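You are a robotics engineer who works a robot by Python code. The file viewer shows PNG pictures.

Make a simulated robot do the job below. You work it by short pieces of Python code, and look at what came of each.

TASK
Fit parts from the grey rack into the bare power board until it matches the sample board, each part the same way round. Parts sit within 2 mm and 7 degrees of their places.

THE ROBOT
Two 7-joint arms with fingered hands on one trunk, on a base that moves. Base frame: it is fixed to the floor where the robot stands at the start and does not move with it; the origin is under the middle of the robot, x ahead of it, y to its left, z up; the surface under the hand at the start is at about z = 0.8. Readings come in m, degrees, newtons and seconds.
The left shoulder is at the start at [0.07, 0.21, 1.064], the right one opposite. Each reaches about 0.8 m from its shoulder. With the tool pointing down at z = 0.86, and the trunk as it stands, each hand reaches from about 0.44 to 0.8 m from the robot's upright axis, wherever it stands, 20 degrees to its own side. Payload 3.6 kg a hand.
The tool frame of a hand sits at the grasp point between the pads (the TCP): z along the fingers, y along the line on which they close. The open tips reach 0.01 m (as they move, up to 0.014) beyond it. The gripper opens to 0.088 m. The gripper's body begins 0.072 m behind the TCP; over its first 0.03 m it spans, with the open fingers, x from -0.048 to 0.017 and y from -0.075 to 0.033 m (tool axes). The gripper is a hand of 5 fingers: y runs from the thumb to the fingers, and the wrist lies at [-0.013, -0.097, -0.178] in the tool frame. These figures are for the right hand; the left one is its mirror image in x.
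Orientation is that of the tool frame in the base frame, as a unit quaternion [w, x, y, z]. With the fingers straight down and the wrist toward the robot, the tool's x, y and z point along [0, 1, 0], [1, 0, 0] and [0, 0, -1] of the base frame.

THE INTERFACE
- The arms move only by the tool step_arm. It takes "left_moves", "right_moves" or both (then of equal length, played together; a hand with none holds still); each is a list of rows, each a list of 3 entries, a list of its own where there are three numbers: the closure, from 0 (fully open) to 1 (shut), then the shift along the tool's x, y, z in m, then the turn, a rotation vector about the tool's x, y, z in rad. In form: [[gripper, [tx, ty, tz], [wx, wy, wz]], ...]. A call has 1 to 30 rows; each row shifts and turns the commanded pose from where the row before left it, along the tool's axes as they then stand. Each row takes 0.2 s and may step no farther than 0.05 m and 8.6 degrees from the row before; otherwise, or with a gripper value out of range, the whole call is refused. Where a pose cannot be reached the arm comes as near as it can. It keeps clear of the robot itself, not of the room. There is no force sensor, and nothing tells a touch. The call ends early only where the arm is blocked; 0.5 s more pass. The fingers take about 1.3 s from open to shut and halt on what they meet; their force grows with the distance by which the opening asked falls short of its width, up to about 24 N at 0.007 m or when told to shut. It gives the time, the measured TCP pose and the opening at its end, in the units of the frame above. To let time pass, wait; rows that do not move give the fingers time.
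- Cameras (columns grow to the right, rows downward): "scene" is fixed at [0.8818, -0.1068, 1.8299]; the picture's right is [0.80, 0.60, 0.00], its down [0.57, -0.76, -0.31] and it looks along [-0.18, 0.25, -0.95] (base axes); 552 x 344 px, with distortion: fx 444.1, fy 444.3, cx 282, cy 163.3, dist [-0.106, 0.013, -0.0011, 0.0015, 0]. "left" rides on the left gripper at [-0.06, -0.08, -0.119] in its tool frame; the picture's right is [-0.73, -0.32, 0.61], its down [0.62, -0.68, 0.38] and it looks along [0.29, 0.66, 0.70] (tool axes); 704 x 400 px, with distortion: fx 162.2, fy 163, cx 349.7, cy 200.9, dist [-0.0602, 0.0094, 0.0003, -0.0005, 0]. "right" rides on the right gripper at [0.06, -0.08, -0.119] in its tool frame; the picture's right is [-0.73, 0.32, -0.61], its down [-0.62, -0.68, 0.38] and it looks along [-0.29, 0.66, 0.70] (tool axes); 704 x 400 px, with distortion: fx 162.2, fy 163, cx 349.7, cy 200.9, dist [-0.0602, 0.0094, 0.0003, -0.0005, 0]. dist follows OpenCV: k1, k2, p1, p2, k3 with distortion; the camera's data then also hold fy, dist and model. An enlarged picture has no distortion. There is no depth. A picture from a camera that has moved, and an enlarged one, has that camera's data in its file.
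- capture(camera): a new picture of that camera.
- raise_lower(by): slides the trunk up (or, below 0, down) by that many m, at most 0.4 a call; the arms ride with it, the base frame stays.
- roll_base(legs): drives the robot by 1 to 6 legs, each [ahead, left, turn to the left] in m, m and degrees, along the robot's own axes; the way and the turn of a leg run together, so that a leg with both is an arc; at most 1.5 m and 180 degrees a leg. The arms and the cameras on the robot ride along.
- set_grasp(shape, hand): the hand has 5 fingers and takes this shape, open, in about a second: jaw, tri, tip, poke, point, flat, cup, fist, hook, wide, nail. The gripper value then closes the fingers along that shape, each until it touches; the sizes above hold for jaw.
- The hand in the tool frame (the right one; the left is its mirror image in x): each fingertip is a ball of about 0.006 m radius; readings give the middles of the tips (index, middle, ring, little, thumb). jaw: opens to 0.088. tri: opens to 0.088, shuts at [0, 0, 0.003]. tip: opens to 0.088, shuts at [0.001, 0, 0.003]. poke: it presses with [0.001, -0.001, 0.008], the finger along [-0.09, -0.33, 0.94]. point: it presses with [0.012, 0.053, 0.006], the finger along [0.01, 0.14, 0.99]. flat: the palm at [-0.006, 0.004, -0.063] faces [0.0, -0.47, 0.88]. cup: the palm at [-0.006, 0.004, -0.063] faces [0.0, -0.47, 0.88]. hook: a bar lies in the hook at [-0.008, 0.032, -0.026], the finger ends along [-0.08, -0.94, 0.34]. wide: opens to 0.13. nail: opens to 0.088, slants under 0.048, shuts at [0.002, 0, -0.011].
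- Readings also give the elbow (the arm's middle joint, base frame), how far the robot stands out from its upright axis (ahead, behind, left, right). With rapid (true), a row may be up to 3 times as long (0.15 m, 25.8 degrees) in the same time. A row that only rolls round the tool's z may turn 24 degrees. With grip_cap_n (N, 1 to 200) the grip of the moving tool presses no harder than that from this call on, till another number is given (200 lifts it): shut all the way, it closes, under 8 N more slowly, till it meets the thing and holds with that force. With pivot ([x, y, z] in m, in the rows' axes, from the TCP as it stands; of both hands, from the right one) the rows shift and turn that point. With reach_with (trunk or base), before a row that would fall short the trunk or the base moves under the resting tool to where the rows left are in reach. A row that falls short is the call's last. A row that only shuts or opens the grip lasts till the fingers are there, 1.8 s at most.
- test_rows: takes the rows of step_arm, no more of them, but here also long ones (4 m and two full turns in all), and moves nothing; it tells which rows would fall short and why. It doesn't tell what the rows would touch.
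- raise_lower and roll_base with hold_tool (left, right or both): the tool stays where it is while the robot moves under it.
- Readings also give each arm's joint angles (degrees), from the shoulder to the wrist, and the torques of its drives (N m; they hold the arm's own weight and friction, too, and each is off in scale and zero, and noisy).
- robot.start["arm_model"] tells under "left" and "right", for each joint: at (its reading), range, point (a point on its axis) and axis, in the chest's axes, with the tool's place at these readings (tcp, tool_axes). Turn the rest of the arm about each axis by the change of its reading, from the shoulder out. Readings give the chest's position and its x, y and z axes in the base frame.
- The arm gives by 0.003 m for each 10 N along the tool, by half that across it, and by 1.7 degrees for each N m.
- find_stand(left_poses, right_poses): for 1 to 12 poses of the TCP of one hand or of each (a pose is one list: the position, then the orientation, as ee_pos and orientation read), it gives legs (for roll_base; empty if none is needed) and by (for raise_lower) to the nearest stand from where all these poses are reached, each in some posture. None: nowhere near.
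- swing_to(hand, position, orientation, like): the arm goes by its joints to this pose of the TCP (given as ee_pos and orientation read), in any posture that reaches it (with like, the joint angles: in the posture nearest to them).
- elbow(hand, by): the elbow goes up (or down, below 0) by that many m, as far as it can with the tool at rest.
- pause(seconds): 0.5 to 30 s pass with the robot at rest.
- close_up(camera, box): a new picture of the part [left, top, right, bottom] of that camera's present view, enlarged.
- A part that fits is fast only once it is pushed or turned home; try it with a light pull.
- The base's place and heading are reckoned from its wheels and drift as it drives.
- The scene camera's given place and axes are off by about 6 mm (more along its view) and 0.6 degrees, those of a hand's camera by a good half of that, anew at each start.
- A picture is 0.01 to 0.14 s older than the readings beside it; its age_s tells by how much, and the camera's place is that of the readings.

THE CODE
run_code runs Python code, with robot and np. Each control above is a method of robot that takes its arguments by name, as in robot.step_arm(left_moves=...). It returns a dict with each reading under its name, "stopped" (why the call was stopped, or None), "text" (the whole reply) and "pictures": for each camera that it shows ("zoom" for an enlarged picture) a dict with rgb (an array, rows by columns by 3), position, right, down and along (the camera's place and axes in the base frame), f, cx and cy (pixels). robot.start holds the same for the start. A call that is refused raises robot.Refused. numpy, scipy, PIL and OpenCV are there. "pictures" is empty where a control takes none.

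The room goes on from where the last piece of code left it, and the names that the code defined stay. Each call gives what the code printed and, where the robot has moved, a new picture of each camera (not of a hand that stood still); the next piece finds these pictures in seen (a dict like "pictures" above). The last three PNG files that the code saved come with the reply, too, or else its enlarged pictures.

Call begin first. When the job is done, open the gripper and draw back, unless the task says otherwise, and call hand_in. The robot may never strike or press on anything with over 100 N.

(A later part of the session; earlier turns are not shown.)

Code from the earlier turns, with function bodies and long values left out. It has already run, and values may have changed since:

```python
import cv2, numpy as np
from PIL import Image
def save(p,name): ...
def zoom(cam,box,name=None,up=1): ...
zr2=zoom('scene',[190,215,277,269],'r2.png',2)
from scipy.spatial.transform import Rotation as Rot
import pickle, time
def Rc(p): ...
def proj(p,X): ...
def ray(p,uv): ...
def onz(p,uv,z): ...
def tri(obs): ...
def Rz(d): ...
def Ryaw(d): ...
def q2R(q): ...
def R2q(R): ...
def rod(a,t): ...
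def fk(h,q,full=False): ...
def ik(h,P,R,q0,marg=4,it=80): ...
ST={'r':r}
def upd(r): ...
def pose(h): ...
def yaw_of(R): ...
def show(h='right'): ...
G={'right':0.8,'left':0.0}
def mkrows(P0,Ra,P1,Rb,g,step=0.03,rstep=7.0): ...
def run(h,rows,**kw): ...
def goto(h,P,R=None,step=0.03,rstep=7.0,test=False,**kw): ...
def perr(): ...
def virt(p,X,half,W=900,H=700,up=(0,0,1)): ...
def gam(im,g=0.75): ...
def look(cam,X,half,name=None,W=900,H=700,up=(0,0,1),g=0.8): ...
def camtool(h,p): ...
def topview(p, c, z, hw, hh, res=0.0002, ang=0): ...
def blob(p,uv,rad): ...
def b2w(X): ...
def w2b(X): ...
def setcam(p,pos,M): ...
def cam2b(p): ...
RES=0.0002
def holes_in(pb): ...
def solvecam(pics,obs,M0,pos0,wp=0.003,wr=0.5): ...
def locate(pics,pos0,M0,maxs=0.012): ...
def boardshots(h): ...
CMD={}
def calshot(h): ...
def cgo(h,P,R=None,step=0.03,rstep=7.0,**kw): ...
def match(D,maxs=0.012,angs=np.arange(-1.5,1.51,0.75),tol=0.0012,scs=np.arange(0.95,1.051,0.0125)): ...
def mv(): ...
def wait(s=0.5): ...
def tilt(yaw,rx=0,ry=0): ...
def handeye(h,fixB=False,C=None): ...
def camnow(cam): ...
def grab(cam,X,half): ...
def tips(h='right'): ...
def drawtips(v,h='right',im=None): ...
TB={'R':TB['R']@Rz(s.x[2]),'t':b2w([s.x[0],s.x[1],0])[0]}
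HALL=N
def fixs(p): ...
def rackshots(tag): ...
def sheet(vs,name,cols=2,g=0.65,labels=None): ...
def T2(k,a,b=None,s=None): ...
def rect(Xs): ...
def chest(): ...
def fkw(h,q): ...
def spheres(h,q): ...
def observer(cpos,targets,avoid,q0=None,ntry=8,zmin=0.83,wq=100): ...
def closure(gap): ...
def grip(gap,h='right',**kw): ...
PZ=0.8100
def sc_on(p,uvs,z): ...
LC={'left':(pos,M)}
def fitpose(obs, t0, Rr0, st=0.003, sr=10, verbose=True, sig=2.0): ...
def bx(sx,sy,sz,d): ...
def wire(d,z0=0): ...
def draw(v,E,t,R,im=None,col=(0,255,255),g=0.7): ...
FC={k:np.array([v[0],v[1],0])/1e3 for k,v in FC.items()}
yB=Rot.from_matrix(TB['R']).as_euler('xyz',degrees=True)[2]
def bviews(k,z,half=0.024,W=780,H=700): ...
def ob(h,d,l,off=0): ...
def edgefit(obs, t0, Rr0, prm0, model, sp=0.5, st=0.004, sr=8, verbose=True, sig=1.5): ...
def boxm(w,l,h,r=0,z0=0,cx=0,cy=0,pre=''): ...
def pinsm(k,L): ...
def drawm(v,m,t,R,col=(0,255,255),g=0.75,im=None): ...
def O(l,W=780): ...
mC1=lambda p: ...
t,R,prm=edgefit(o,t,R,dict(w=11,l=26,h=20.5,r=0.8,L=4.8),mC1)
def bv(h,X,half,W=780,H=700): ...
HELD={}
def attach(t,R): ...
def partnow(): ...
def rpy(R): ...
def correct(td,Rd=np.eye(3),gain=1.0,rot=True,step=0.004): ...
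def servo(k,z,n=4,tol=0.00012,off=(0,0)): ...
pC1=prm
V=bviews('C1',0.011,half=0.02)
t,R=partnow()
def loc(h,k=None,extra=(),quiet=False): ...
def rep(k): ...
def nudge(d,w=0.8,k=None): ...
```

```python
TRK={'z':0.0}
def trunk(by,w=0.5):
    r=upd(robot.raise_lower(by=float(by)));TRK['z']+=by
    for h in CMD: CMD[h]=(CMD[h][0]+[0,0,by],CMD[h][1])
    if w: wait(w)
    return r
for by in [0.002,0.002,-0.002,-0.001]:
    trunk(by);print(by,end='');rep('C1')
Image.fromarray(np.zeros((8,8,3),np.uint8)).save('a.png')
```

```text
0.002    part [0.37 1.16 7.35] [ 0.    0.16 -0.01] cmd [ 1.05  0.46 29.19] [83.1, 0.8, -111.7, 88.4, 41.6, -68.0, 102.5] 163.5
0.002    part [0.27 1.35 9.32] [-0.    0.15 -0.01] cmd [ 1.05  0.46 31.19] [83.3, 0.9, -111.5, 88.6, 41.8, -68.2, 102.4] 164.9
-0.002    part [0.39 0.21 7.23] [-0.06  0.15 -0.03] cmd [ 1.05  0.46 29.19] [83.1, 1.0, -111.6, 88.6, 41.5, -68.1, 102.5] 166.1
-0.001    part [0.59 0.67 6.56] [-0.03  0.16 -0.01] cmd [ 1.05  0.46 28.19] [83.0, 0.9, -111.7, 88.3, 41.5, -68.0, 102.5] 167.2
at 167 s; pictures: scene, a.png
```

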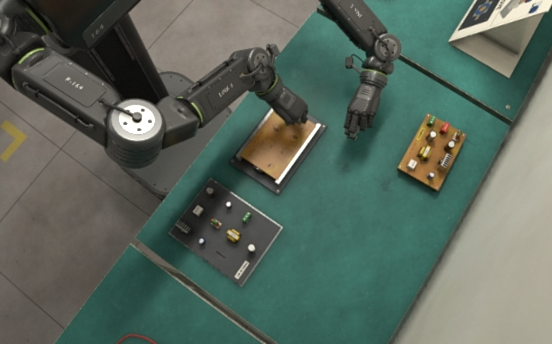

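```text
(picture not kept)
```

```python
def rep(k,pr=True):
    loc('right',quiet=True);t,R=partnow()
    if pr: print('    part',np.round((t-FC[k])*1e3,2),rpy(R),'cmd',np.round((w2b(CMD['right'][0])[0]-FC[k])*1e3,2),ST['r']['right_finger_gap'])
    return (t-FC[k])*1e3
def creep(k,L,n=12,off=(0,0)):
    e=rep(k)
    for i in range(n):
        ex=e[:2]-off;tip=e[2]-L
        if np.abs(ex).max()<0.22 and tip<1.1:
            nudge((-0.5*ex[0],-0.5*ex[1],-(tip+1.3)));return rep(k)
        nudge((-0.55*ex[0],-0.55*ex[1],-0.6*(tip-0.6)));e=rep(k)
    print('not aligned')
def check(k,m,prm,z=0.009,half=0.02,name='a.png',both=True):
    global V
    V=bviews(k,z,half=half);t,R=partnow();mm=m({**prm,'r':0}) if 'r' in prm else m(prm)
    sheet(([V['left'],V['right']] if both else [])+[drawm(V[h],mm,t,R) for h in V],name,g=0.7)
creep('C1',4.7)
check('C1',mC1,pC1)
```

```text
part [0.6  0.66 6.53] [-0.04  0.16 -0.02] cmd [ 1.05  0.46 28.19] 0.0087
    part [-0.49  0.2   5.01] [-0.04  0.16 -0.03] cmd [ 0.72  0.09 27.45] 0.0087
    part [-0.19  0.61  5.29] [-0.03  0.16 -0.  ] cmd [ 9.900e-01 -1.000e-02  2.762e+01] 0.0087
    part [0.61 0.17 5.49] [-0.02  0.17 -0.01] cmd [ 1.09 -0.35 27.63] 0.0087
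    part [ 0.67 -0.93  5.61] [-0.04  0.14 -0.02] cmd [ 0.75 -0.44 27.52] 0.0081
    part [ 0.27 -0.17  5.28] [-0.06  0.16 -0.02] cmd [ 0.38  0.07 27.33] 0.0081
    part [-0.83  0.4   5.52] [-0.05  0.15 -0.03] cmd [ 0.23  0.17 27.34] 0.0081
    part [-0.06 -0.05  4.65] [-0.05  0.16 -0.03] cmd [ 0.69 -0.05 27.21] 0.0081
    part [-0.42 -0.24  3.92] [-0.02  0.17 -0.09] cmd [ 0.72 -0.03 25.96] 0.0081
left n 16 rms 0.74 dpos [ 1.94 -0.31  1.89] drot [ 0.07  0.   -0.28]
right n 22 rms 0.14 dpos [-0.57 -0.14  0.3 ] drot [ 0.06 -0.23 -0.29]
at 178 s; pictures: scene, a.png
```

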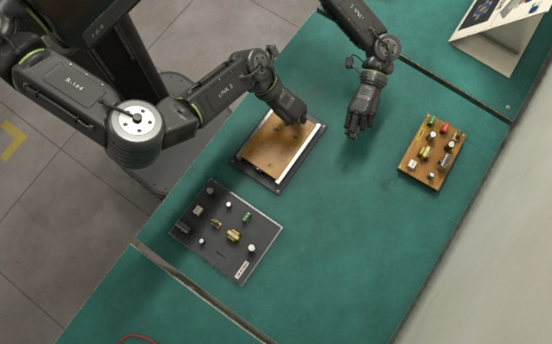

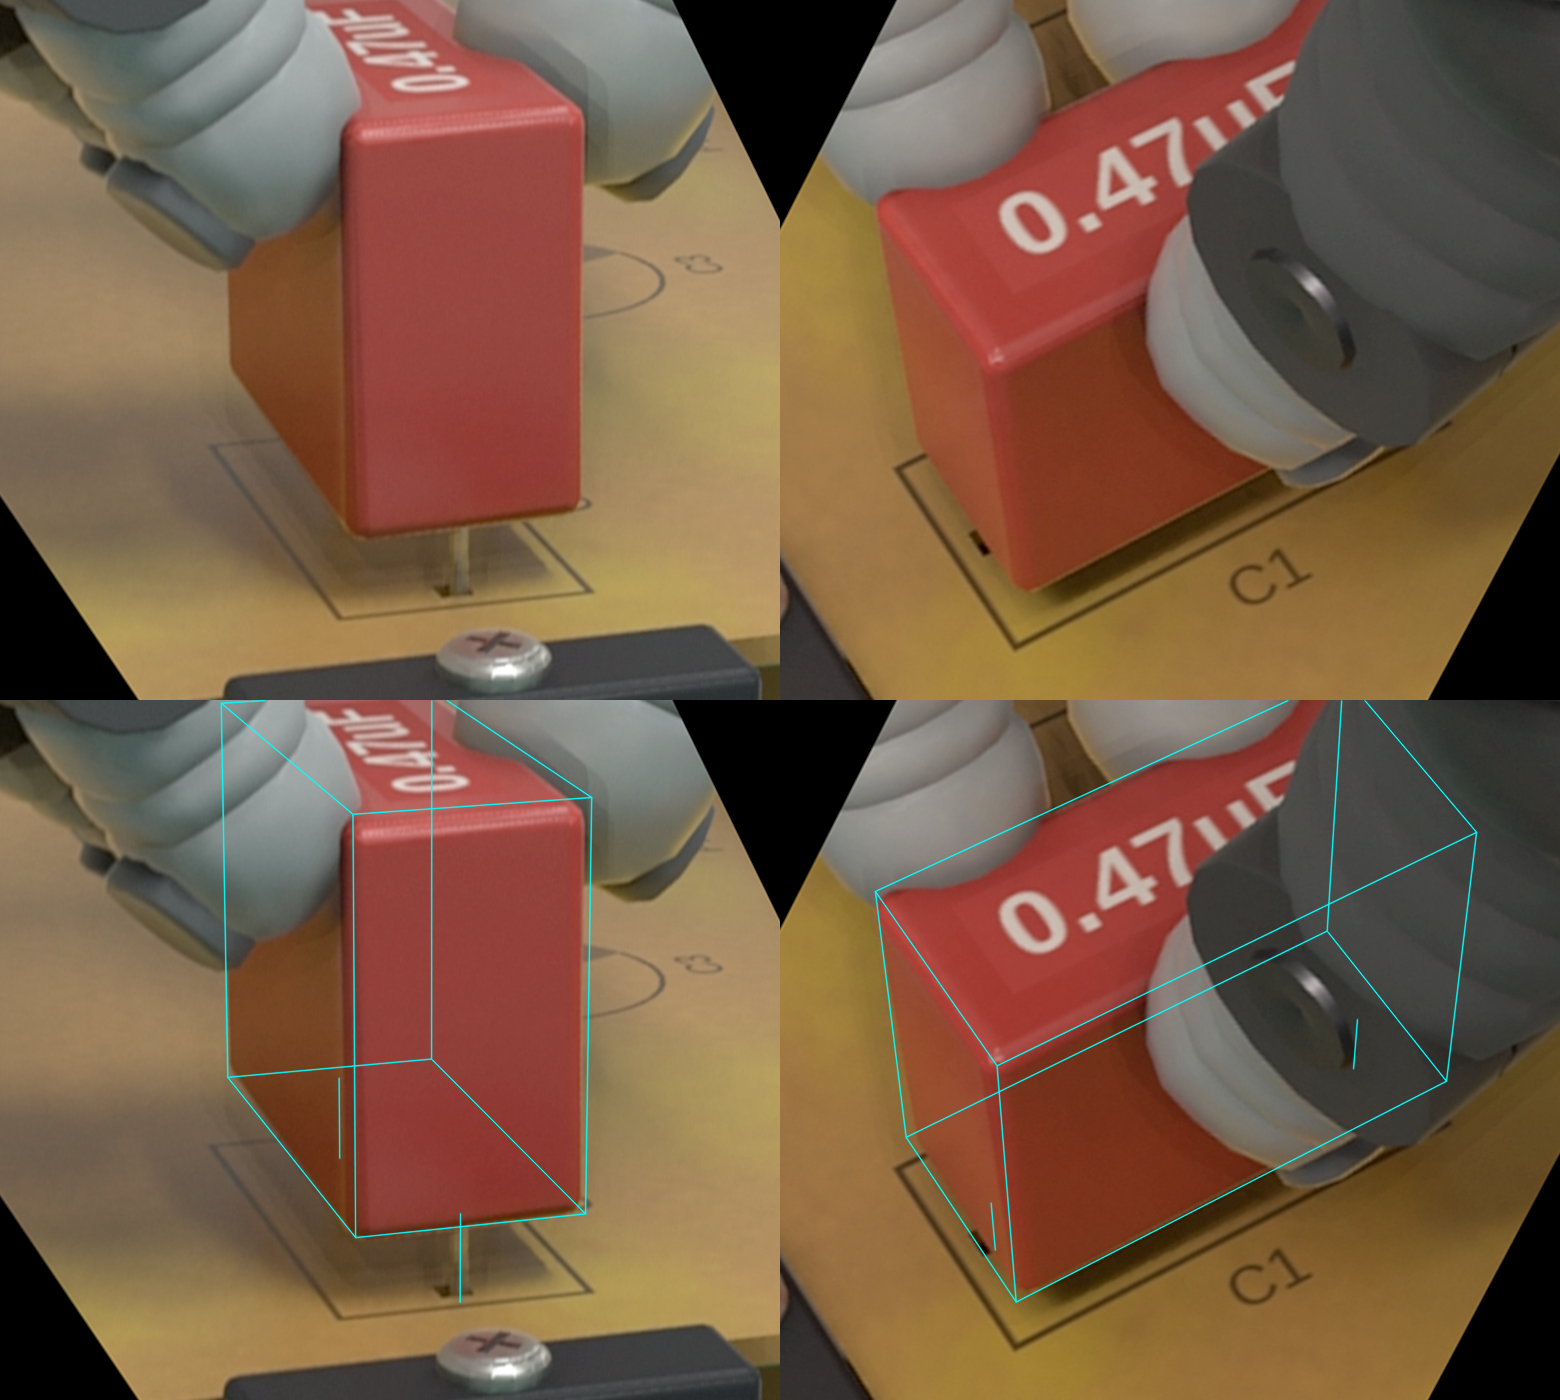

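```python
nudge((0.2,0.1,-1.2),k='C1');nudge((0,0,-1.3),k='C1')
check('C1',mC1,pC1,both=False)
```

```text
(0.2, 0.1, -1.2)    part [ 0.34 -0.33  3.09] [-0.02  0.17 -0.06] cmd [ 0.92  0.07 24.76] 0.008
(0, 0, -1.3)    part [0.3  0.59 1.89] [-0.05  0.16  0.09] cmd [ 0.92  0.07 23.46] 0.0067
left n 15 rms 0.10 dpos [1.03 0.07 1.9 ] drot [ 0.07  0.02 -0.13]
right n 23 rms 0.19 dpos [-0.25  0.38  0.74] drot [ 0.04 -0.25 -0.11]
at 181 s; pictures: scene, a.png
```

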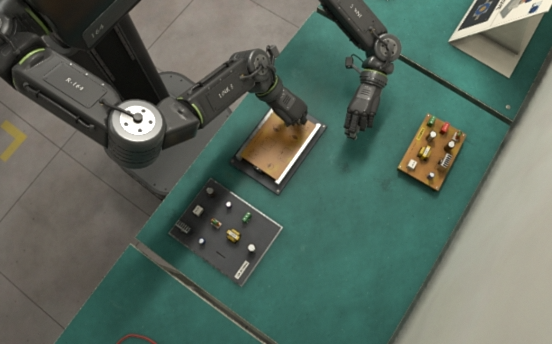

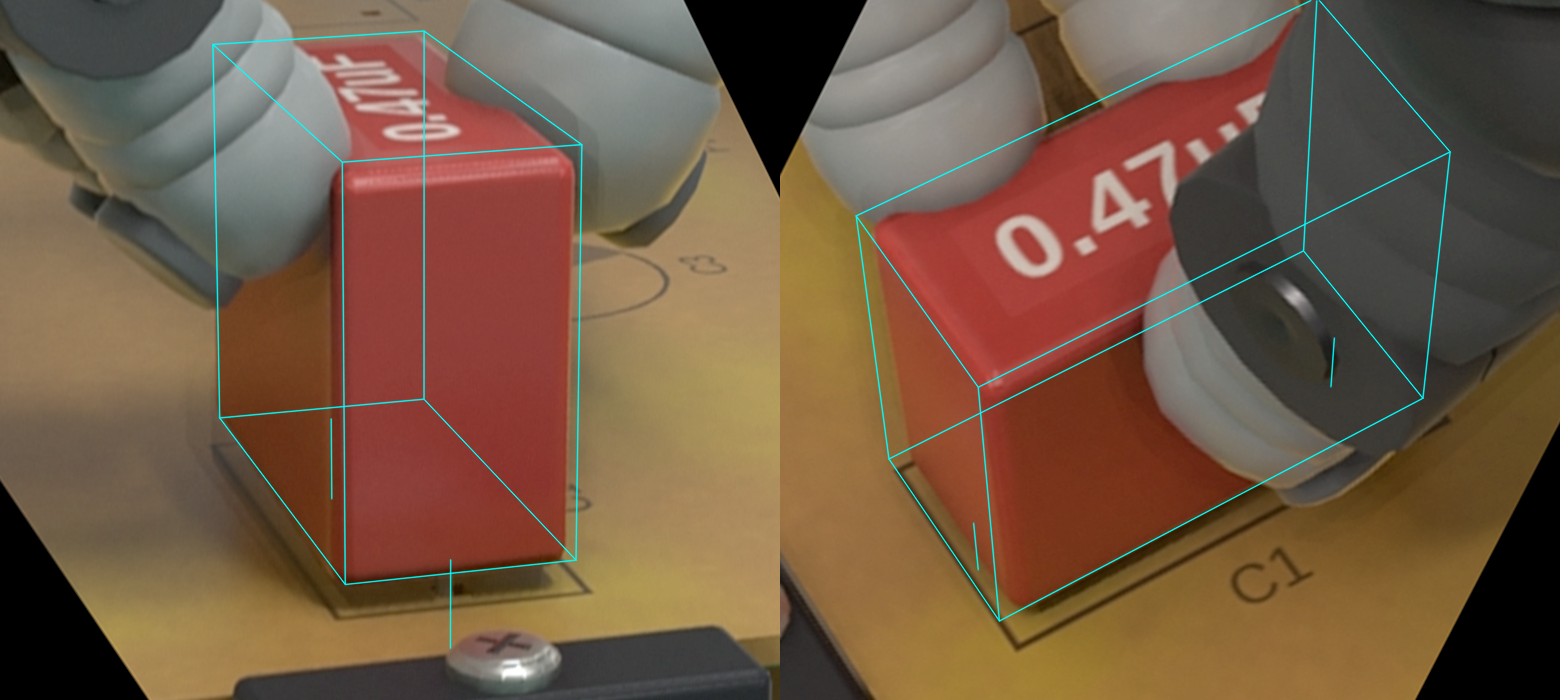

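```python
nudge((0,-0.1,-1.5),k='C1');nudge((0,0,-1.5),k='C1');nudge((0,0,-0.8),k='C1')
V=bviews('C1',0.009,half=0.02);a=[drawm(V[h],mC1({**pC1,'r':0}),FC['C1'],np.eye(3)) for h in V]
grip(0.024);wait(0.5)
cgo('right',CMD['right'][0]+[0,0,0.02],step=0.006);wait(0.5)
V=bviews('C1',0.009,half=0.02);sheet(a+[drawm(V[h],mC1({**pC1,'r':0}),FC['C1'],np.eye(3)) for h in V],'a.png')
```

```text
(0, -0.1, -1.5)    part [0.74 0.29 0.45] [-0.03  0.19  0.06] cmd [ 0.92 -0.03 21.96] 0.0067
(0, 0, -1.5)    part [0.67 0.49 0.01] [-0.02  0.14  0.05] cmd [ 0.92 -0.03 20.46] 0.0067
(0, 0, -0.8)    part [ 0.74  0.54 -0.31] [-0.02  0.12  0.01] cmd [ 0.92 -0.03 19.66] 0.0084
left n 14 rms 0.15 dpos [ 0.61 -0.25  2.1 ] drot [ 0.09 -0.   -0.16]
right n 23 rms 0.28 dpos [0.15 0.47 2.32] drot [ 0.07 -0.29 -0.19]
left n 18 rms 0.11 dpos [ 1.1  -0.13  1.74] drot [ 0.05  0.02 -0.19]
right n 24 rms 0.17 dpos [0.61 0.02 1.07] drot [ 0.05 -0.22 -0.17]
at 188 s; pictures: scene, right, a.png
```

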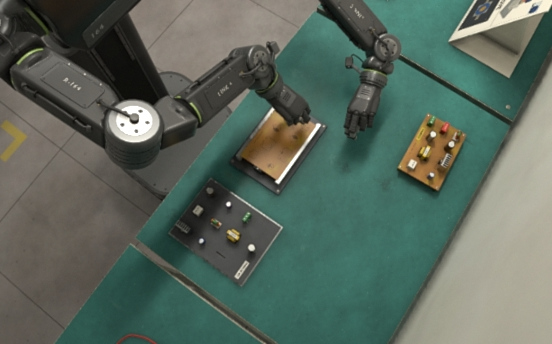

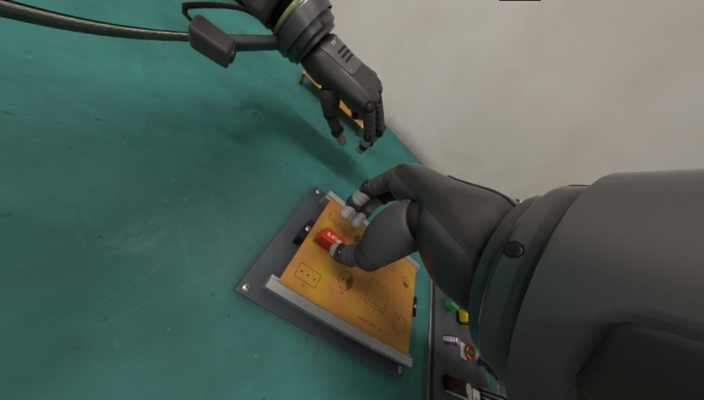

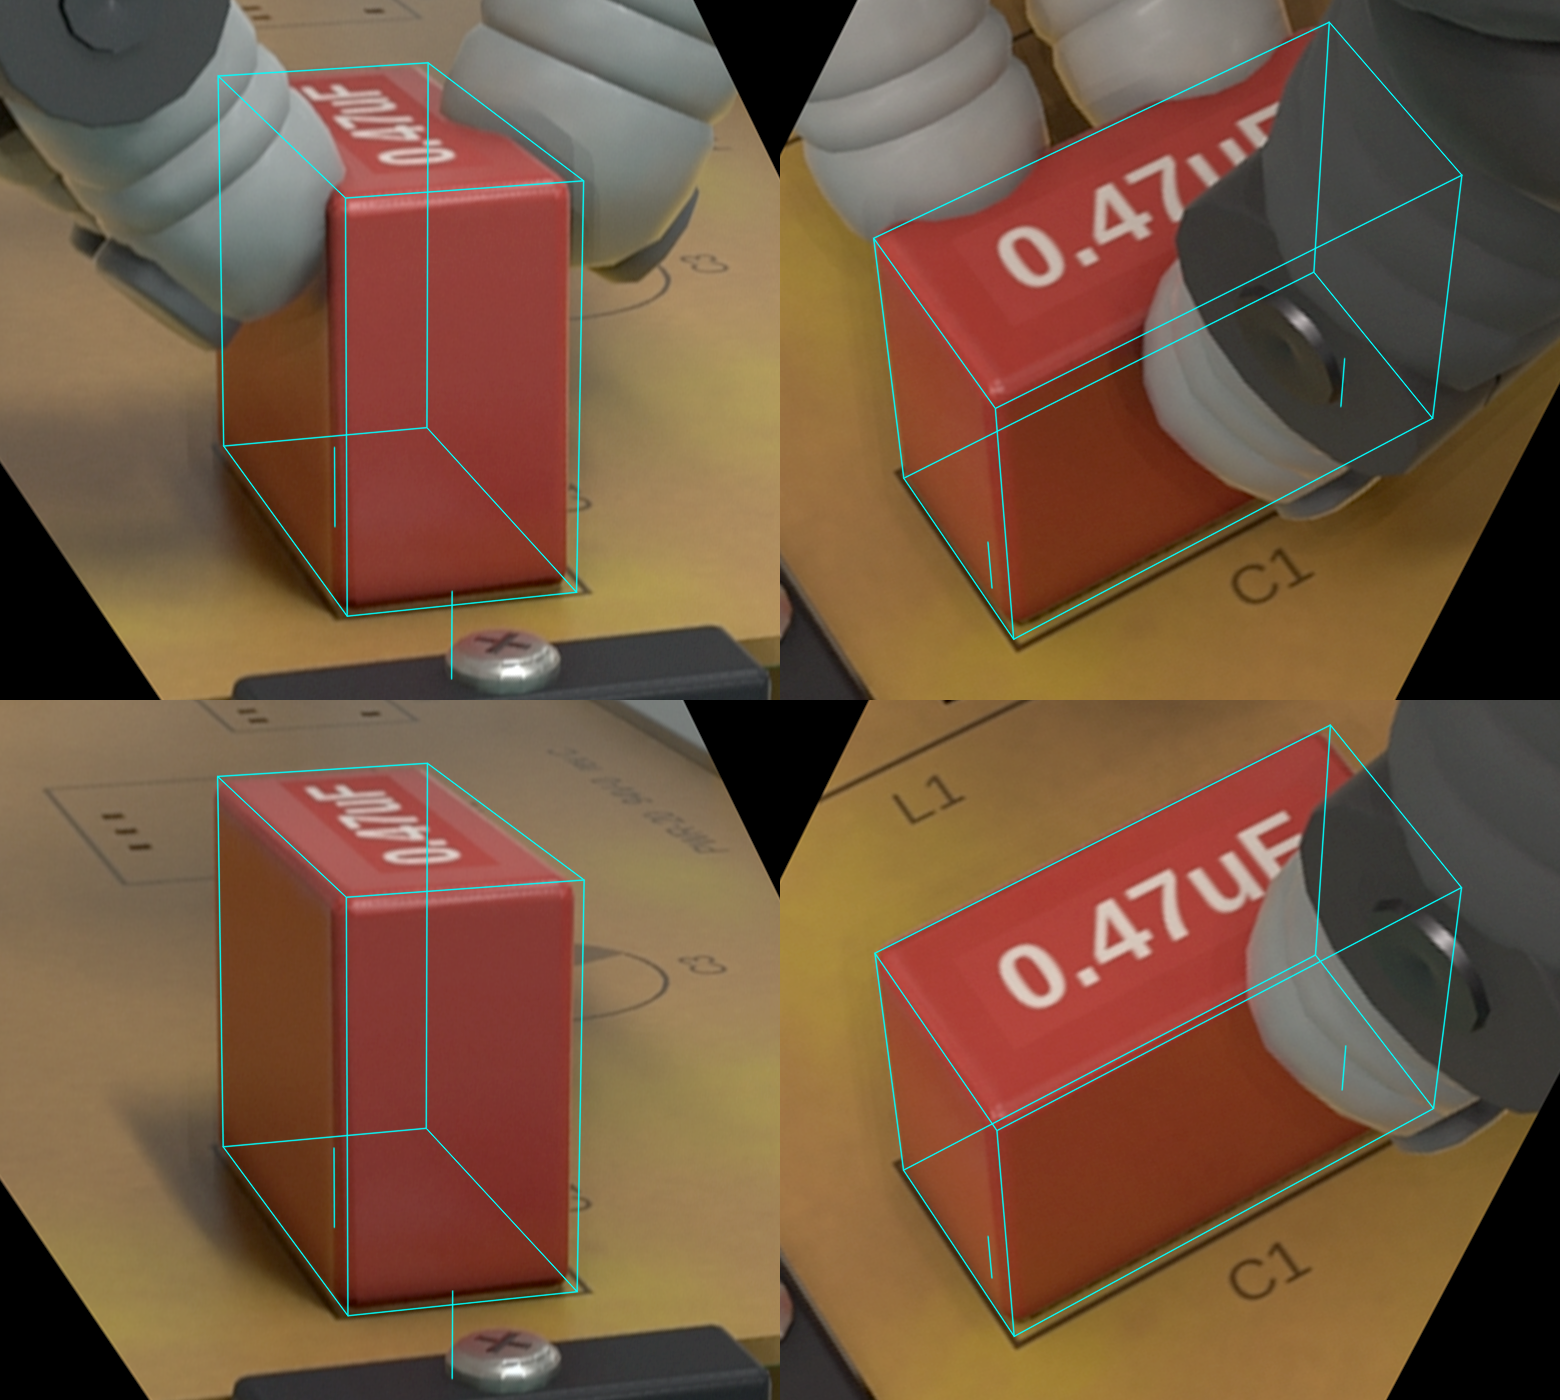

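```python
cgo('right',CMD['right'][0]+[0,0,0.04]);cgo('right',[0.715,0.165,0.915],25);wait(1.0)
tiles=[grab('right',b2w([x,y,0])[0],0.036) for x in (-0.028,0.028) for y in (0.056,0,-0.056)]
pb=cam2b(tiles[0]);pos,M,rms,n,obs=locate(tiles,pb['position'],Rc(pb));print(rms,n,pos,[p['f'] for p in tiles])
def ortho(pics,pos,M):
    acc=0;ws=0
    for p in pics:
        q=setcam(p,pos,M);im,to=topview(q,(0,0),0,0.105,0.075,RES)
        q2=dict(q);h_,w_=p['rgb'].shape[:2];yy,xx=np.mgrid[:h_,:w_];q2['rgb']=np.clip(np.minimum(np.minimum(xx,w_-1-xx),np.minimum(yy,h_-1-yy))-2,0,40).astype(np.float32)
        w=np.clip(topview(q2,(0,0),0,0.105,0.075,RES)[0],0,None)*(p['f']/900)**3
        acc=acc+im*w[...,None];ws=ws+w
    return (acc/np.maximum(ws,1e-6)[...,None]).astype(np.uint8),ws>0.02
REF,REFm=ortho(tiles,pos,M);Image.fromarray(gam(REF)).save('a.png')
```

```text
0.1670547614120804 30 [-0.0249951  -0.00568928  0.20100193] [724.7, 641.4, 554.2, 976.1, 945.4, 852.5]
at 192 s; pictures: scene, right, a.png
```

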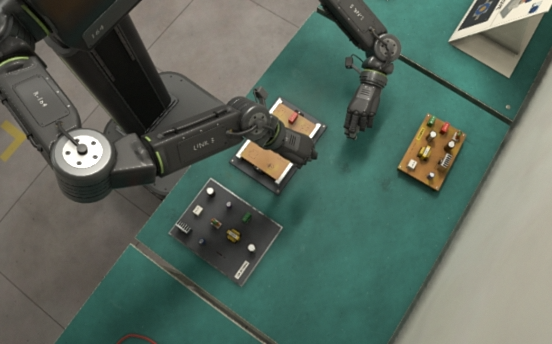

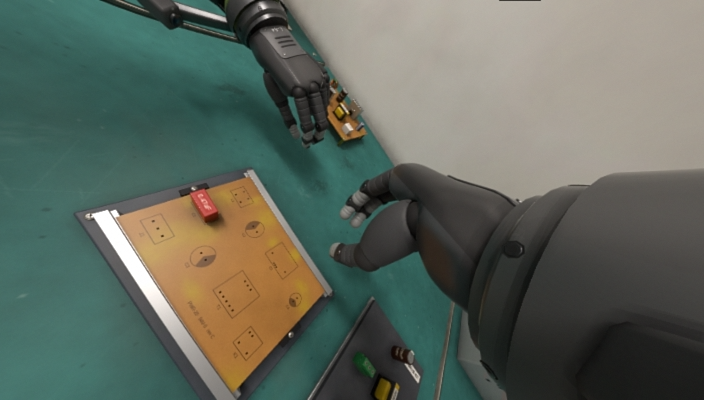

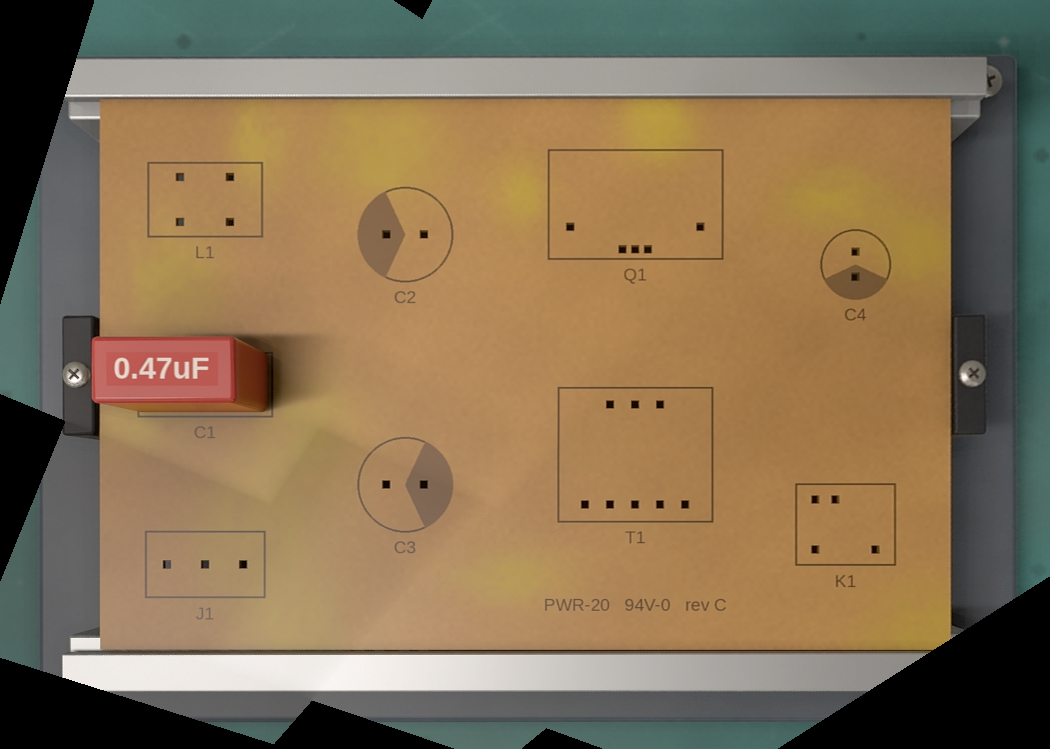

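```python
def relim(im):
    r_=im[:,:,0];bg=cv2.medianBlur(r_,31).astype(np.float32);return np.clip(r_/np.maximum(bg,1),0.4,1.12).astype(np.float32)
REL=relim(REF);HH,WW=REL.shape
def px2b(u,v): return np.array([-(v-(HH-1)/2)*RES,-(u-(WW-1)/2)*RES,0])
def b2px(X): return np.array([-X[1]/RES+(WW-1)/2,-X[0]/RES+(HH-1)/2])
PATCH=[(205,253,16,10),(405,297,17,11),(635,274,17,11),(855,314,17,11),(205,432,17,11),(405,547,17,11),(635,537,17,11),(845,581,17,11),(205,613,16,11),(562,605,22,11),(598,605,16,11),(647,605,26,11),(706,605,24,11)]
for (a,b,c,d) in [(148,162,262,237),(548,150,723,259),(558,387,713,522),(796,484,895,565),(146,531,265,597)]:
    PATCH+=[(u,v,10,10) for u in (a,c) for v in (b,d)]
PATCH+=[(386,193,10,10),(386,276,10,10),(424,442,10,10),(424,526,10,10),(824,279,9,9),(886,279,9,9)]
NP0=len(PATCH)
PATCH+=[(int(round(b2px(X)[0])),int(round(b2px(X)[1])),9,9) for X in HALL if abs(X[0]+0.002)>0.001]
def patchobs(p,pos,M,sr,thr=0.8):
    q=setcam(p,pos,M);im,to=topview(q,(0,0),0,0.105,0.075,RES);rel=relim(im);out=[];h_,w_=p['rgb'].shape[:2]
    for ip,(u,v,a,b) in enumerate(PATCH):
        X=px2b(u,v)
        if (X-pos)@M[2]<0.03: continue
        c=proj(q,[px2b(u+i*a,v+j*b) for i in (-1,1) for j in (-1,1)])
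        if c.min()<3 or c[:,0].max()>w_-4 or c[:,1].max()>h_-4: continue
        pp=proj(q,[X,px2b(u+1,v),px2b(u,v+1)]);J=np.c_[pp[1]-pp[0],pp[2]-pp[0]];Ji=np.linalg.inv(J)
        C=(0.7*max(1,p['f']/1000))**2*Ji@Ji.T;w,U=np.linalg.eigh(C)
        if w[1]>36: continue
        C=U@np.diag(np.maximum(w-0.6,0.15))@U.T;K=12;yy,xx=np.mgrid[-K:K+1,-K:K+1];d=np.stack([xx,yy],-1)
        ker=np.exp(-0.5*np.einsum('...i,ij,...j',d,np.linalg.inv(C),d)).astype(np.float32);ker/=ker.sum()
        T=cv2.filter2D(REL[v-b-K:v+b+K+1,u-a-K:u+a+K+1],-1,ker)[K:-K,K:-K]
        S=rel[v-b-sr:v+b+sr+1,u-a-sr:u+a+sr+1]
        n=cv2.matchTemplate(cv2.GaussianBlur(S,(0,0),0.7),cv2.GaussianBlur(T,(0,0),0.7),cv2.TM_CCOEFF_NORMED);j,i=np.unravel_index(n.argmax(),n.shape)
        if n[j,i]<thr or i in (0,2*sr) or j in (0,2*sr): continue
        if S[j:j+2*b+1,i:i+2*a+1].std()<0.4*T.std(): continue
        di=0.5*(n[j,i-1]-n[j,i+1])/(n[j,i-1]-2*n[j,i]+n[j,i+1]);dj=0.5*(n[j-1,i]-n[j+1,i])/(n[j-1,i]-2*n[j,i]+n[j+1,i])
        out.append((ip,X,proj(q,px2b(u+i-sr+di,v+j-sr+dj))[0]))
    return out
def locate2(pics,pos0,M0,sr0=22,wp=0.003,wr=0.5):
    pos,M=pos0,M0
    for it,sr in enumerate([sr0,8,4]):
        ob_=[patchobs(p,pos,M,sr,0.8) for p in pics]
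        if it==0:
            al=[(i,o) for i,l in enumerate(ob_) for o in l]
            dd=np.array([(o[2]-proj(setcam(pics[i],pos,M),o[1])[0])/pics[i]['f']*np.linalg.norm(o[1]-pos) for i,o in al])
            wt=np.array([2.0 if o[0]<13 else 1.0 for i,o in al])
            nb=np.linalg.norm(dd[:,None]-dd[None],axis=2)<0.0009;keep=nb[(nb*wt).sum(1).argmax()]
            ob_=[[o for (j,o),kp in zip(al,keep) if kp and j==i] for i in range(len(pics))]
        for rep_ in range(2):
            obs=[(np.array([o[1] for o in l]).reshape(-1,3),np.array([o[2] for o in l]).reshape(-1,2)) for l in ob_]
            pos,M,rms=solvecam(pics,obs,M0,pos0,wp,wr)
            ob_=[[o for o in l if np.linalg.norm(proj(setcam(p,pos,M),o[1])[0]-o[2])*900/p['f']<1.0] for p,l in zip(pics,ob_)]
    return pos,M,rms,len({o[0] for l in ob_ for o in l}),ob_
def loc(h,k=None,extra=(),quiet=False):
    if h=='left': pics=[grab('left',b2w([x,y,0])[0],0.034) for x,y in [(-0.03,0.055),(0.025,0.055),(-0.025,-0.035),(0.025,-0.035)]]
    else: pics=[grab(h,b2w([x,y,0])[0],0.042) for x,y in [(-0.028,0.05),(-0.028,-0.04),(0.028,0.045),(0.028,-0.04)]]
    pics+=list(extra)
    pb=cam2b(pics[0]);p0=pb['position']+BIAS[h][0];M0=Rc(pb)@BIAS[h][1]
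    pos,M,rms,n,obs=locate2(pics,p0,M0)
    if not quiet or n<8 or rms>0.4: print(h,'n',n,'rms %.2f'%rms,'dpos',np.round((pos-pb['position'])*1e3,2),'drot',np.round(np.degrees(Rot.from_matrix(M.T@Rc(pb)).as_rotvec()),2))
    LC[h]=(pos,M);LC[h+'_obs']=obs;return pos,M
BIAS={h:(np.zeros(3),np.eye(3)) for h in ('left','right')}
t0=time.time();print(loc('right')[0],pos,time.time()-t0);loc('left');loc('left')
Image.fromarray(np.zeros((8,8,3),np.uint8)).save('a.png')
```

```text
right n 69 rms 0.13 dpos [-0.04  0.48  0.23] drot [ 0.18 -0.02 -0.06]
[-0.02501099 -0.00568485  0.20096933] [-0.0249951  -0.00568928  0.20100193] 6.407062292098999
left n 4 rms 0.10 dpos [ 0.19 -1.64 -1.99] drot [-0.36  0.38 -0.19]
left n 4 rms 0.10 dpos [ 0.21 -1.69 -2.02] drot [-0.36  0.38 -0.19]
at 192 s; pictures: a.png
```

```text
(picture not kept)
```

```python
def setbias(h):
    pb=cam2b(camnow(h));pos,M=LC[h];BIAS[h]=(pos-pb['position'],Rc(pb).T@M)
BIAS['left']=(np.array([1.1,-0.13,1.74])/1e3,Rot.from_rotvec(np.radians([0.05,0.02,-0.19])).as_matrix().T)
loc('left');setbias('left')
def cylm(D,h,r=0.7):
    m={'tc':[0,0,h],'top':('circ',(0,0,h-r),D/2-r,r),'bot':('circ',(0,0,r),D/2-r,r),'side':((0,0,0),(0,0,h),D/2)}
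    return m
print(sc_on(zr2,[(150,329)],PZ+0.0203))
grip(0.026)
cgo('right',[0.68,0.03,0.92],60);cgo('right',[0.6505,-0.108,0.90],92);cgo('right',[0.6505,-0.108,0.850],92,step=0.015);wait(1.0);perr()
v=look('right',[0.6505,-0.108,0.823],0.025,'a.png',g=0.7)
```

```text
left n 57 rms 0.18 dpos [ 1.06 -0.32  1.93] drot [ 0.09  0.02 -0.16]
[[ 0.65036009 -0.10908826  0.8303    ]]
   err mm [ 0.8 -0.1  1.5] deg [ 0.23  0.   -0.28]
at 199 s; pictures: scene, right, a.png
```

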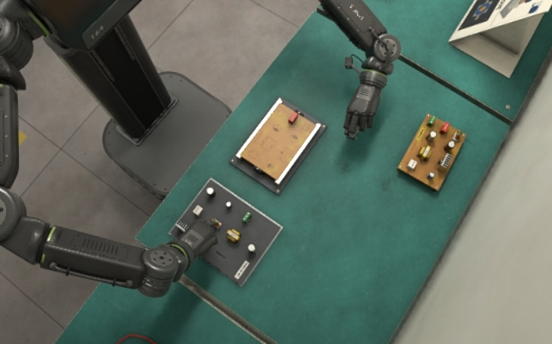

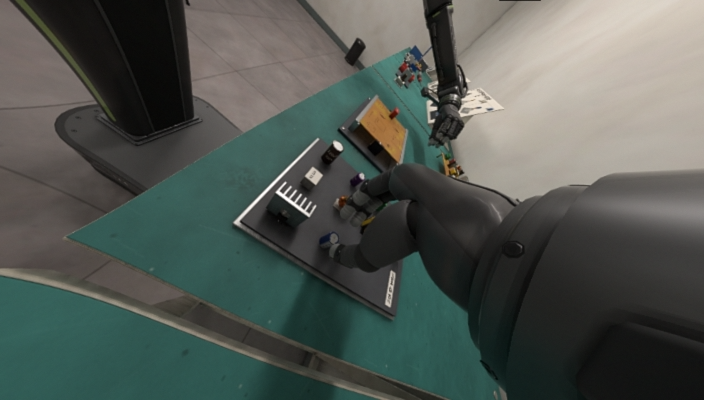

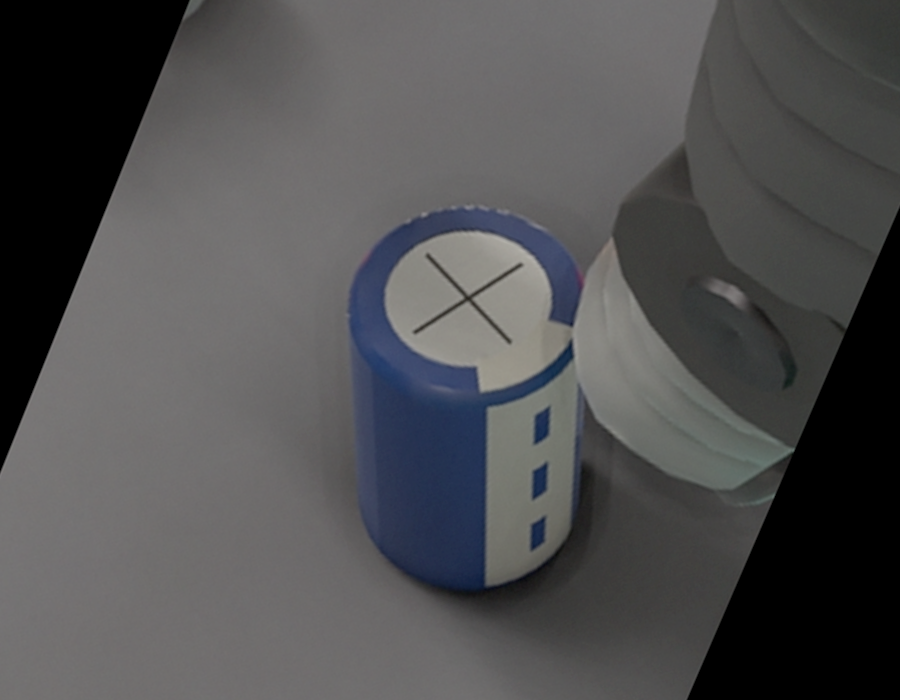

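```python
print(onz(v,[(468,298)],PZ+0.0203));c=onz(v,[(426,254),(511,343),(413,333),(523,264)],PZ+0.0203);print(np.degrees(np.arctan2(*(c[0]-c[1])[1::-1])),np.degrees(np.arctan2(*(c[3]-c[2])[1::-1])),np.linalg.norm(c[0]-c[1]))
cgo('right',[0.6503,-0.1085,0.8255],92,step=0.008);wait(1.0);perr()
v0=look('right',[0.6503,-0.1085,0.823],0.025,'a.png',g=0.7);print(ST['r']['right_fingertips'])
```

```text
[[ 0.65037181 -0.1098726   0.8303    ]]
92.35842731147895 1.6996929919925425 0.007332561768389958
   err mm [-0.4  1.4  0.8] deg [ 0.12 -0.11 -0.28]
[[0.0066, 0.0191, 0.003], [-0.0071, 0.0188, 0.0028], [-0.0209, -0.0058, -0.0468], [-0.0306, -0.0067, -0.0517], [0.0002, -0.0206, 0.0032]]
at 201 s; pictures: scene, right, a.png
```

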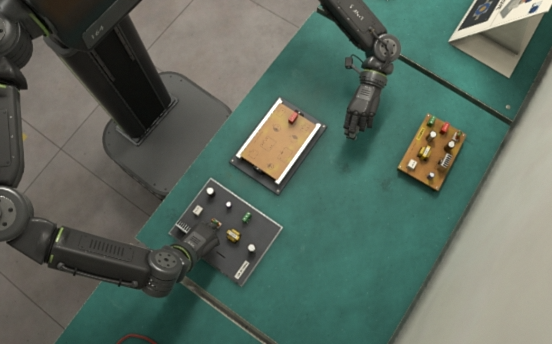

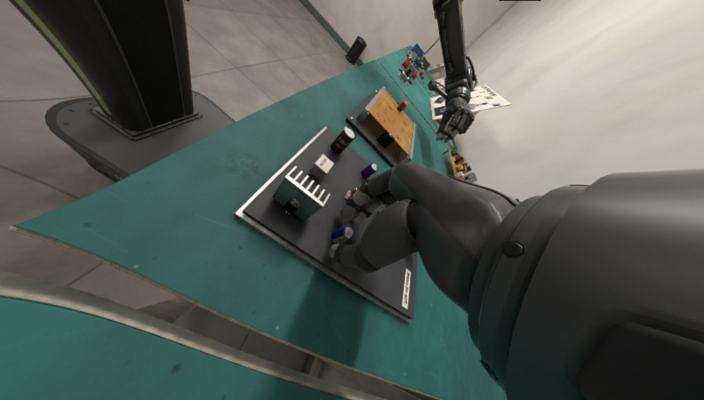

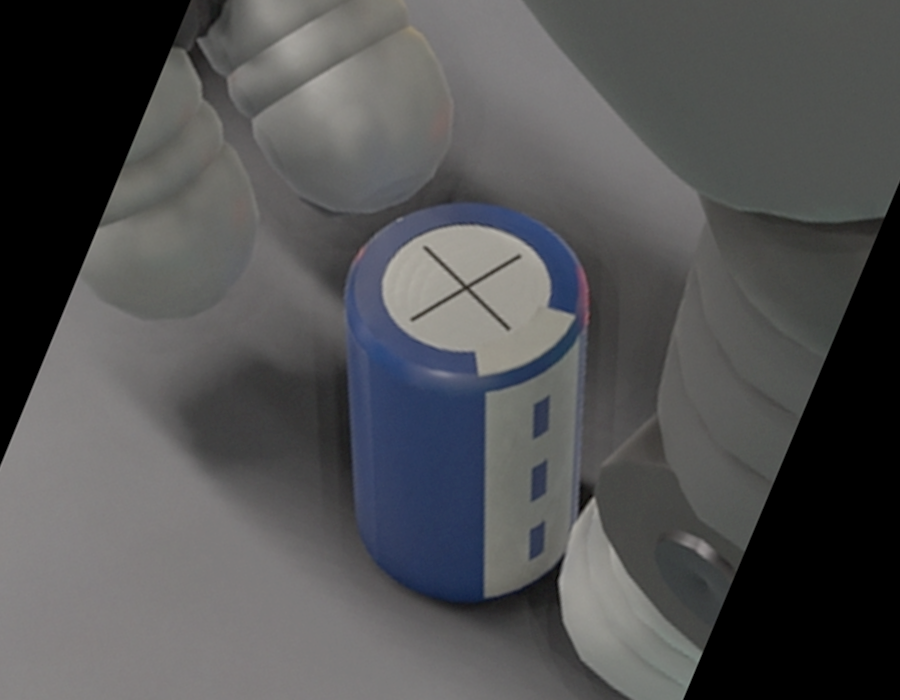

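```python
c=onz(v0,[(466,287)],PZ+0.0203)[0];print(c)
cgo('right',[c[0],c[1]-0.0003,0.8255],92);wait(0.8)
def hv(z=-0.002,half=0.022): return look('right',CMD['right'][0]+[0,0,z],half,W=520,H=560)
a=[hv()];grip(0,grip_cap_n=8);a.append(hv());print(ST['r']['right_fingertips'],ST['r']['right_finger_gap']);wait(2);a.append(hv())
P=CMD['right'][0]
for dz in (0.003,0.006,0.010):
    cgo('right',P+[0,0,dz],step=0.001);wait(0.5);a.append(hv());print(ST['r']['right_fingertips'],ST['r']['right_finger_gap'])
sheet(a,'a.png',3)
```

```text
[ 0.65005389 -0.1103484   0.8303    ]
[[0.0069, 0.0111, 0.0047], [-0.0071, 0.0078, 0.0039], [-0.0212, -0.0059, -0.049], [-0.0297, -0.0073, -0.0541], [0.0002, -0.0088, 0.0028]] 0.0045
[[0.0076, 0.0095, 0.0029], [-0.0074, 0.0075, 0.0045], [-0.0211, -0.0043, -0.0548], [-0.0302, -0.0049, -0.0595], [-0.0008, -0.0077, 0.0017]] 0.0052
[[0.0076, 0.0095, 0.0029], [-0.0074, 0.0062, 0.0033], [-0.0211, -0.0043, -0.0548], [-0.0302, -0.0049, -0.0595], [-0.0008, -0.0077, 0.0017]] 0.006
[[0.0079, 0.0102, 0.0034], [-0.0084, 0.0084, 0.0032], [-0.0211, -0.0043, -0.0548], [-0.0302, -0.0049, -0.0595], [-0.0005, -0.0091, 0.0019]] 0.0052
at 211 s; pictures: scene, right, a.png
```

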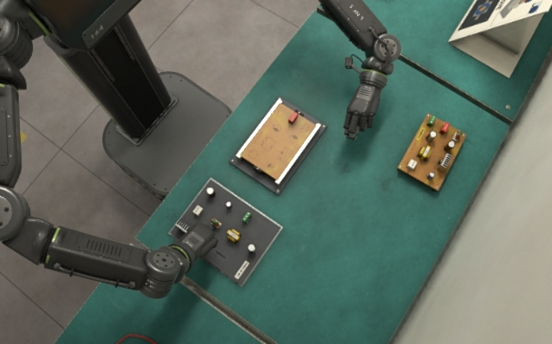

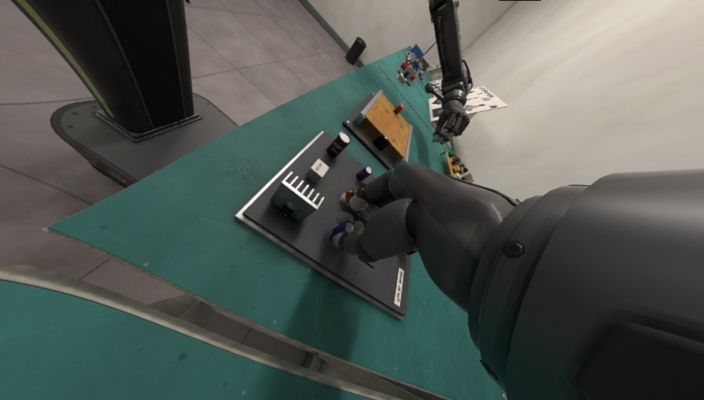

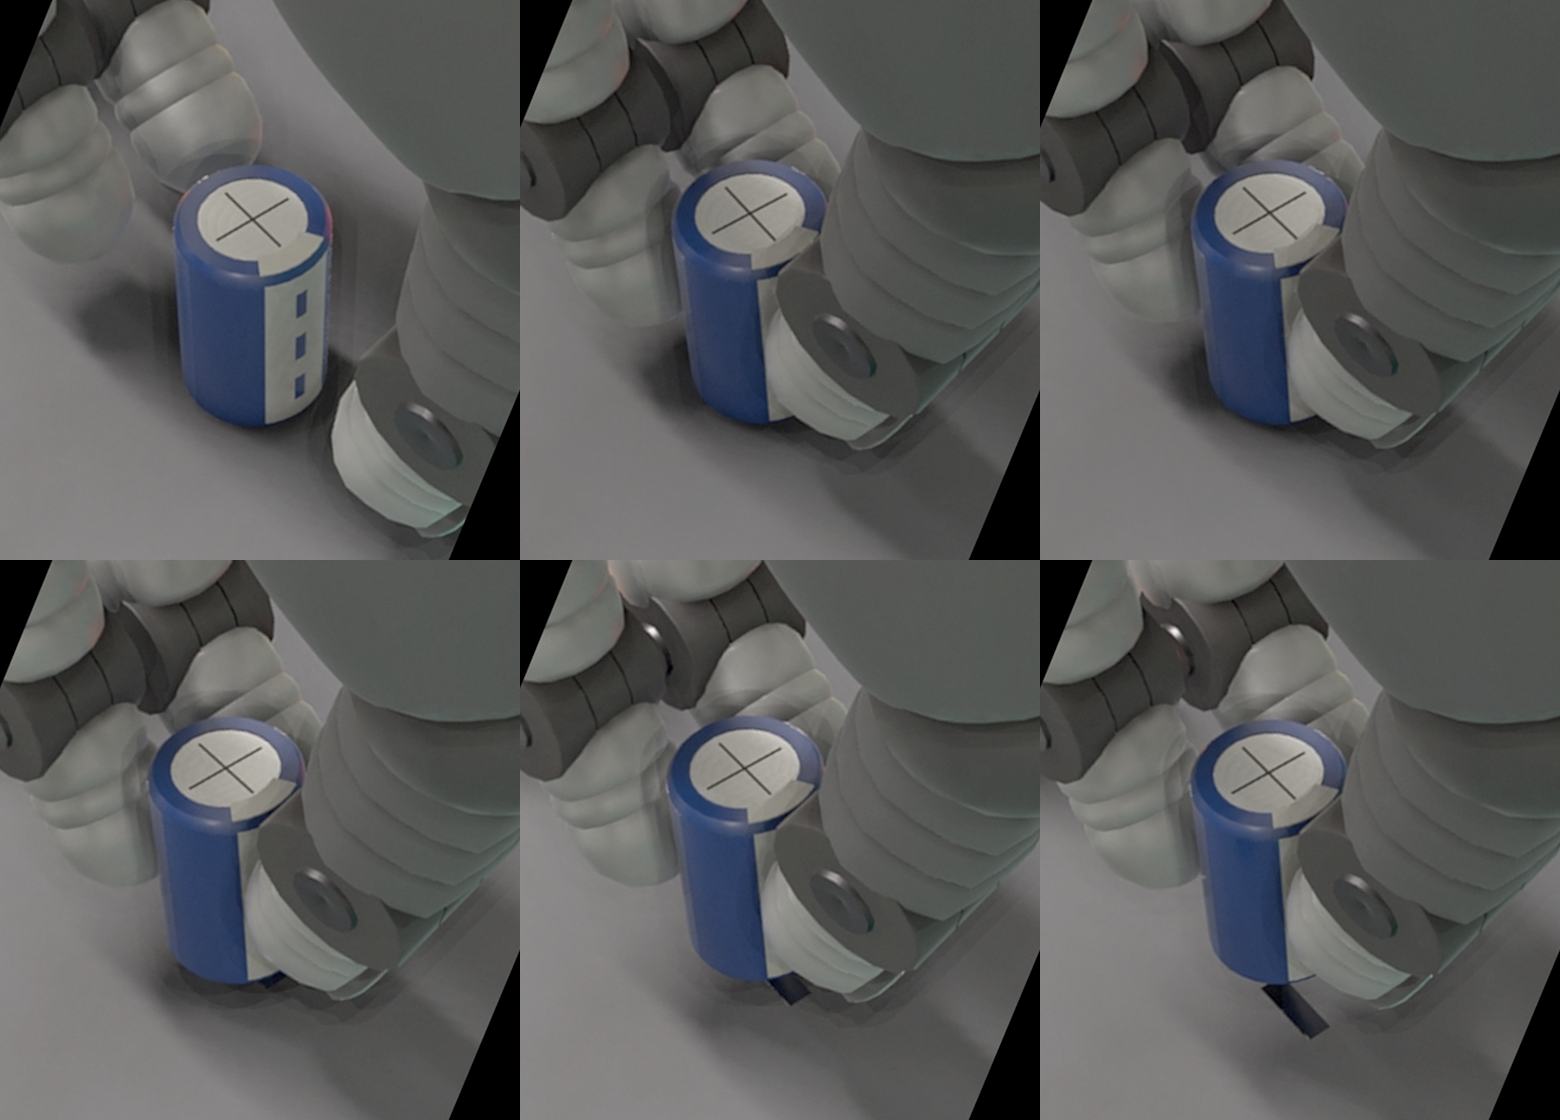

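```python
def carry(k,hz,yaw=None,via=(0.66,0.05,0.915)):
    yaw=yB if yaw is None else yaw
    P,R=CMD['right'];cgo('right',[P[0],P[1],0.905],step=0.012)
    X=b2w(FC[k])[0];y0=yaw_of(R)
    cgo('right',via,(y0+yaw)/2,step=0.02,rstep=5);cgo('right',[X[0],X[1],0.905],yaw,step=0.02,rstep=5);cgo('right',X+[0,0,hz],yaw,step=0.01);wait(1.0);perr();show()
carry('C4',0.028)
V=bviews('C4',0.018,half=0.021);sheet([V['left'],V['right']],'a.png',g=0.7)
```

```text
err mm [1.41 0.72 2.64] deg [ 0.08  0.08 -0.07]
right P [0.6716 0.1284 0.8609] yaw 1.78 z [-0.001  0.001 -1.   ] gap 0.0051 q [81.2, 21.5, -108.5, 98.8, 38.1, -67.5, 93.8] t 220.9
left n 57 rms 0.21 dpos [ 1.07 -0.31  1.93] drot [ 0.09  0.02 -0.16]
right n 68 rms 0.14 dpos [1.   1.19 1.14] drot [ 0.04  0.01 -0.21]
at 221 s; pictures: scene, right, a.png
```

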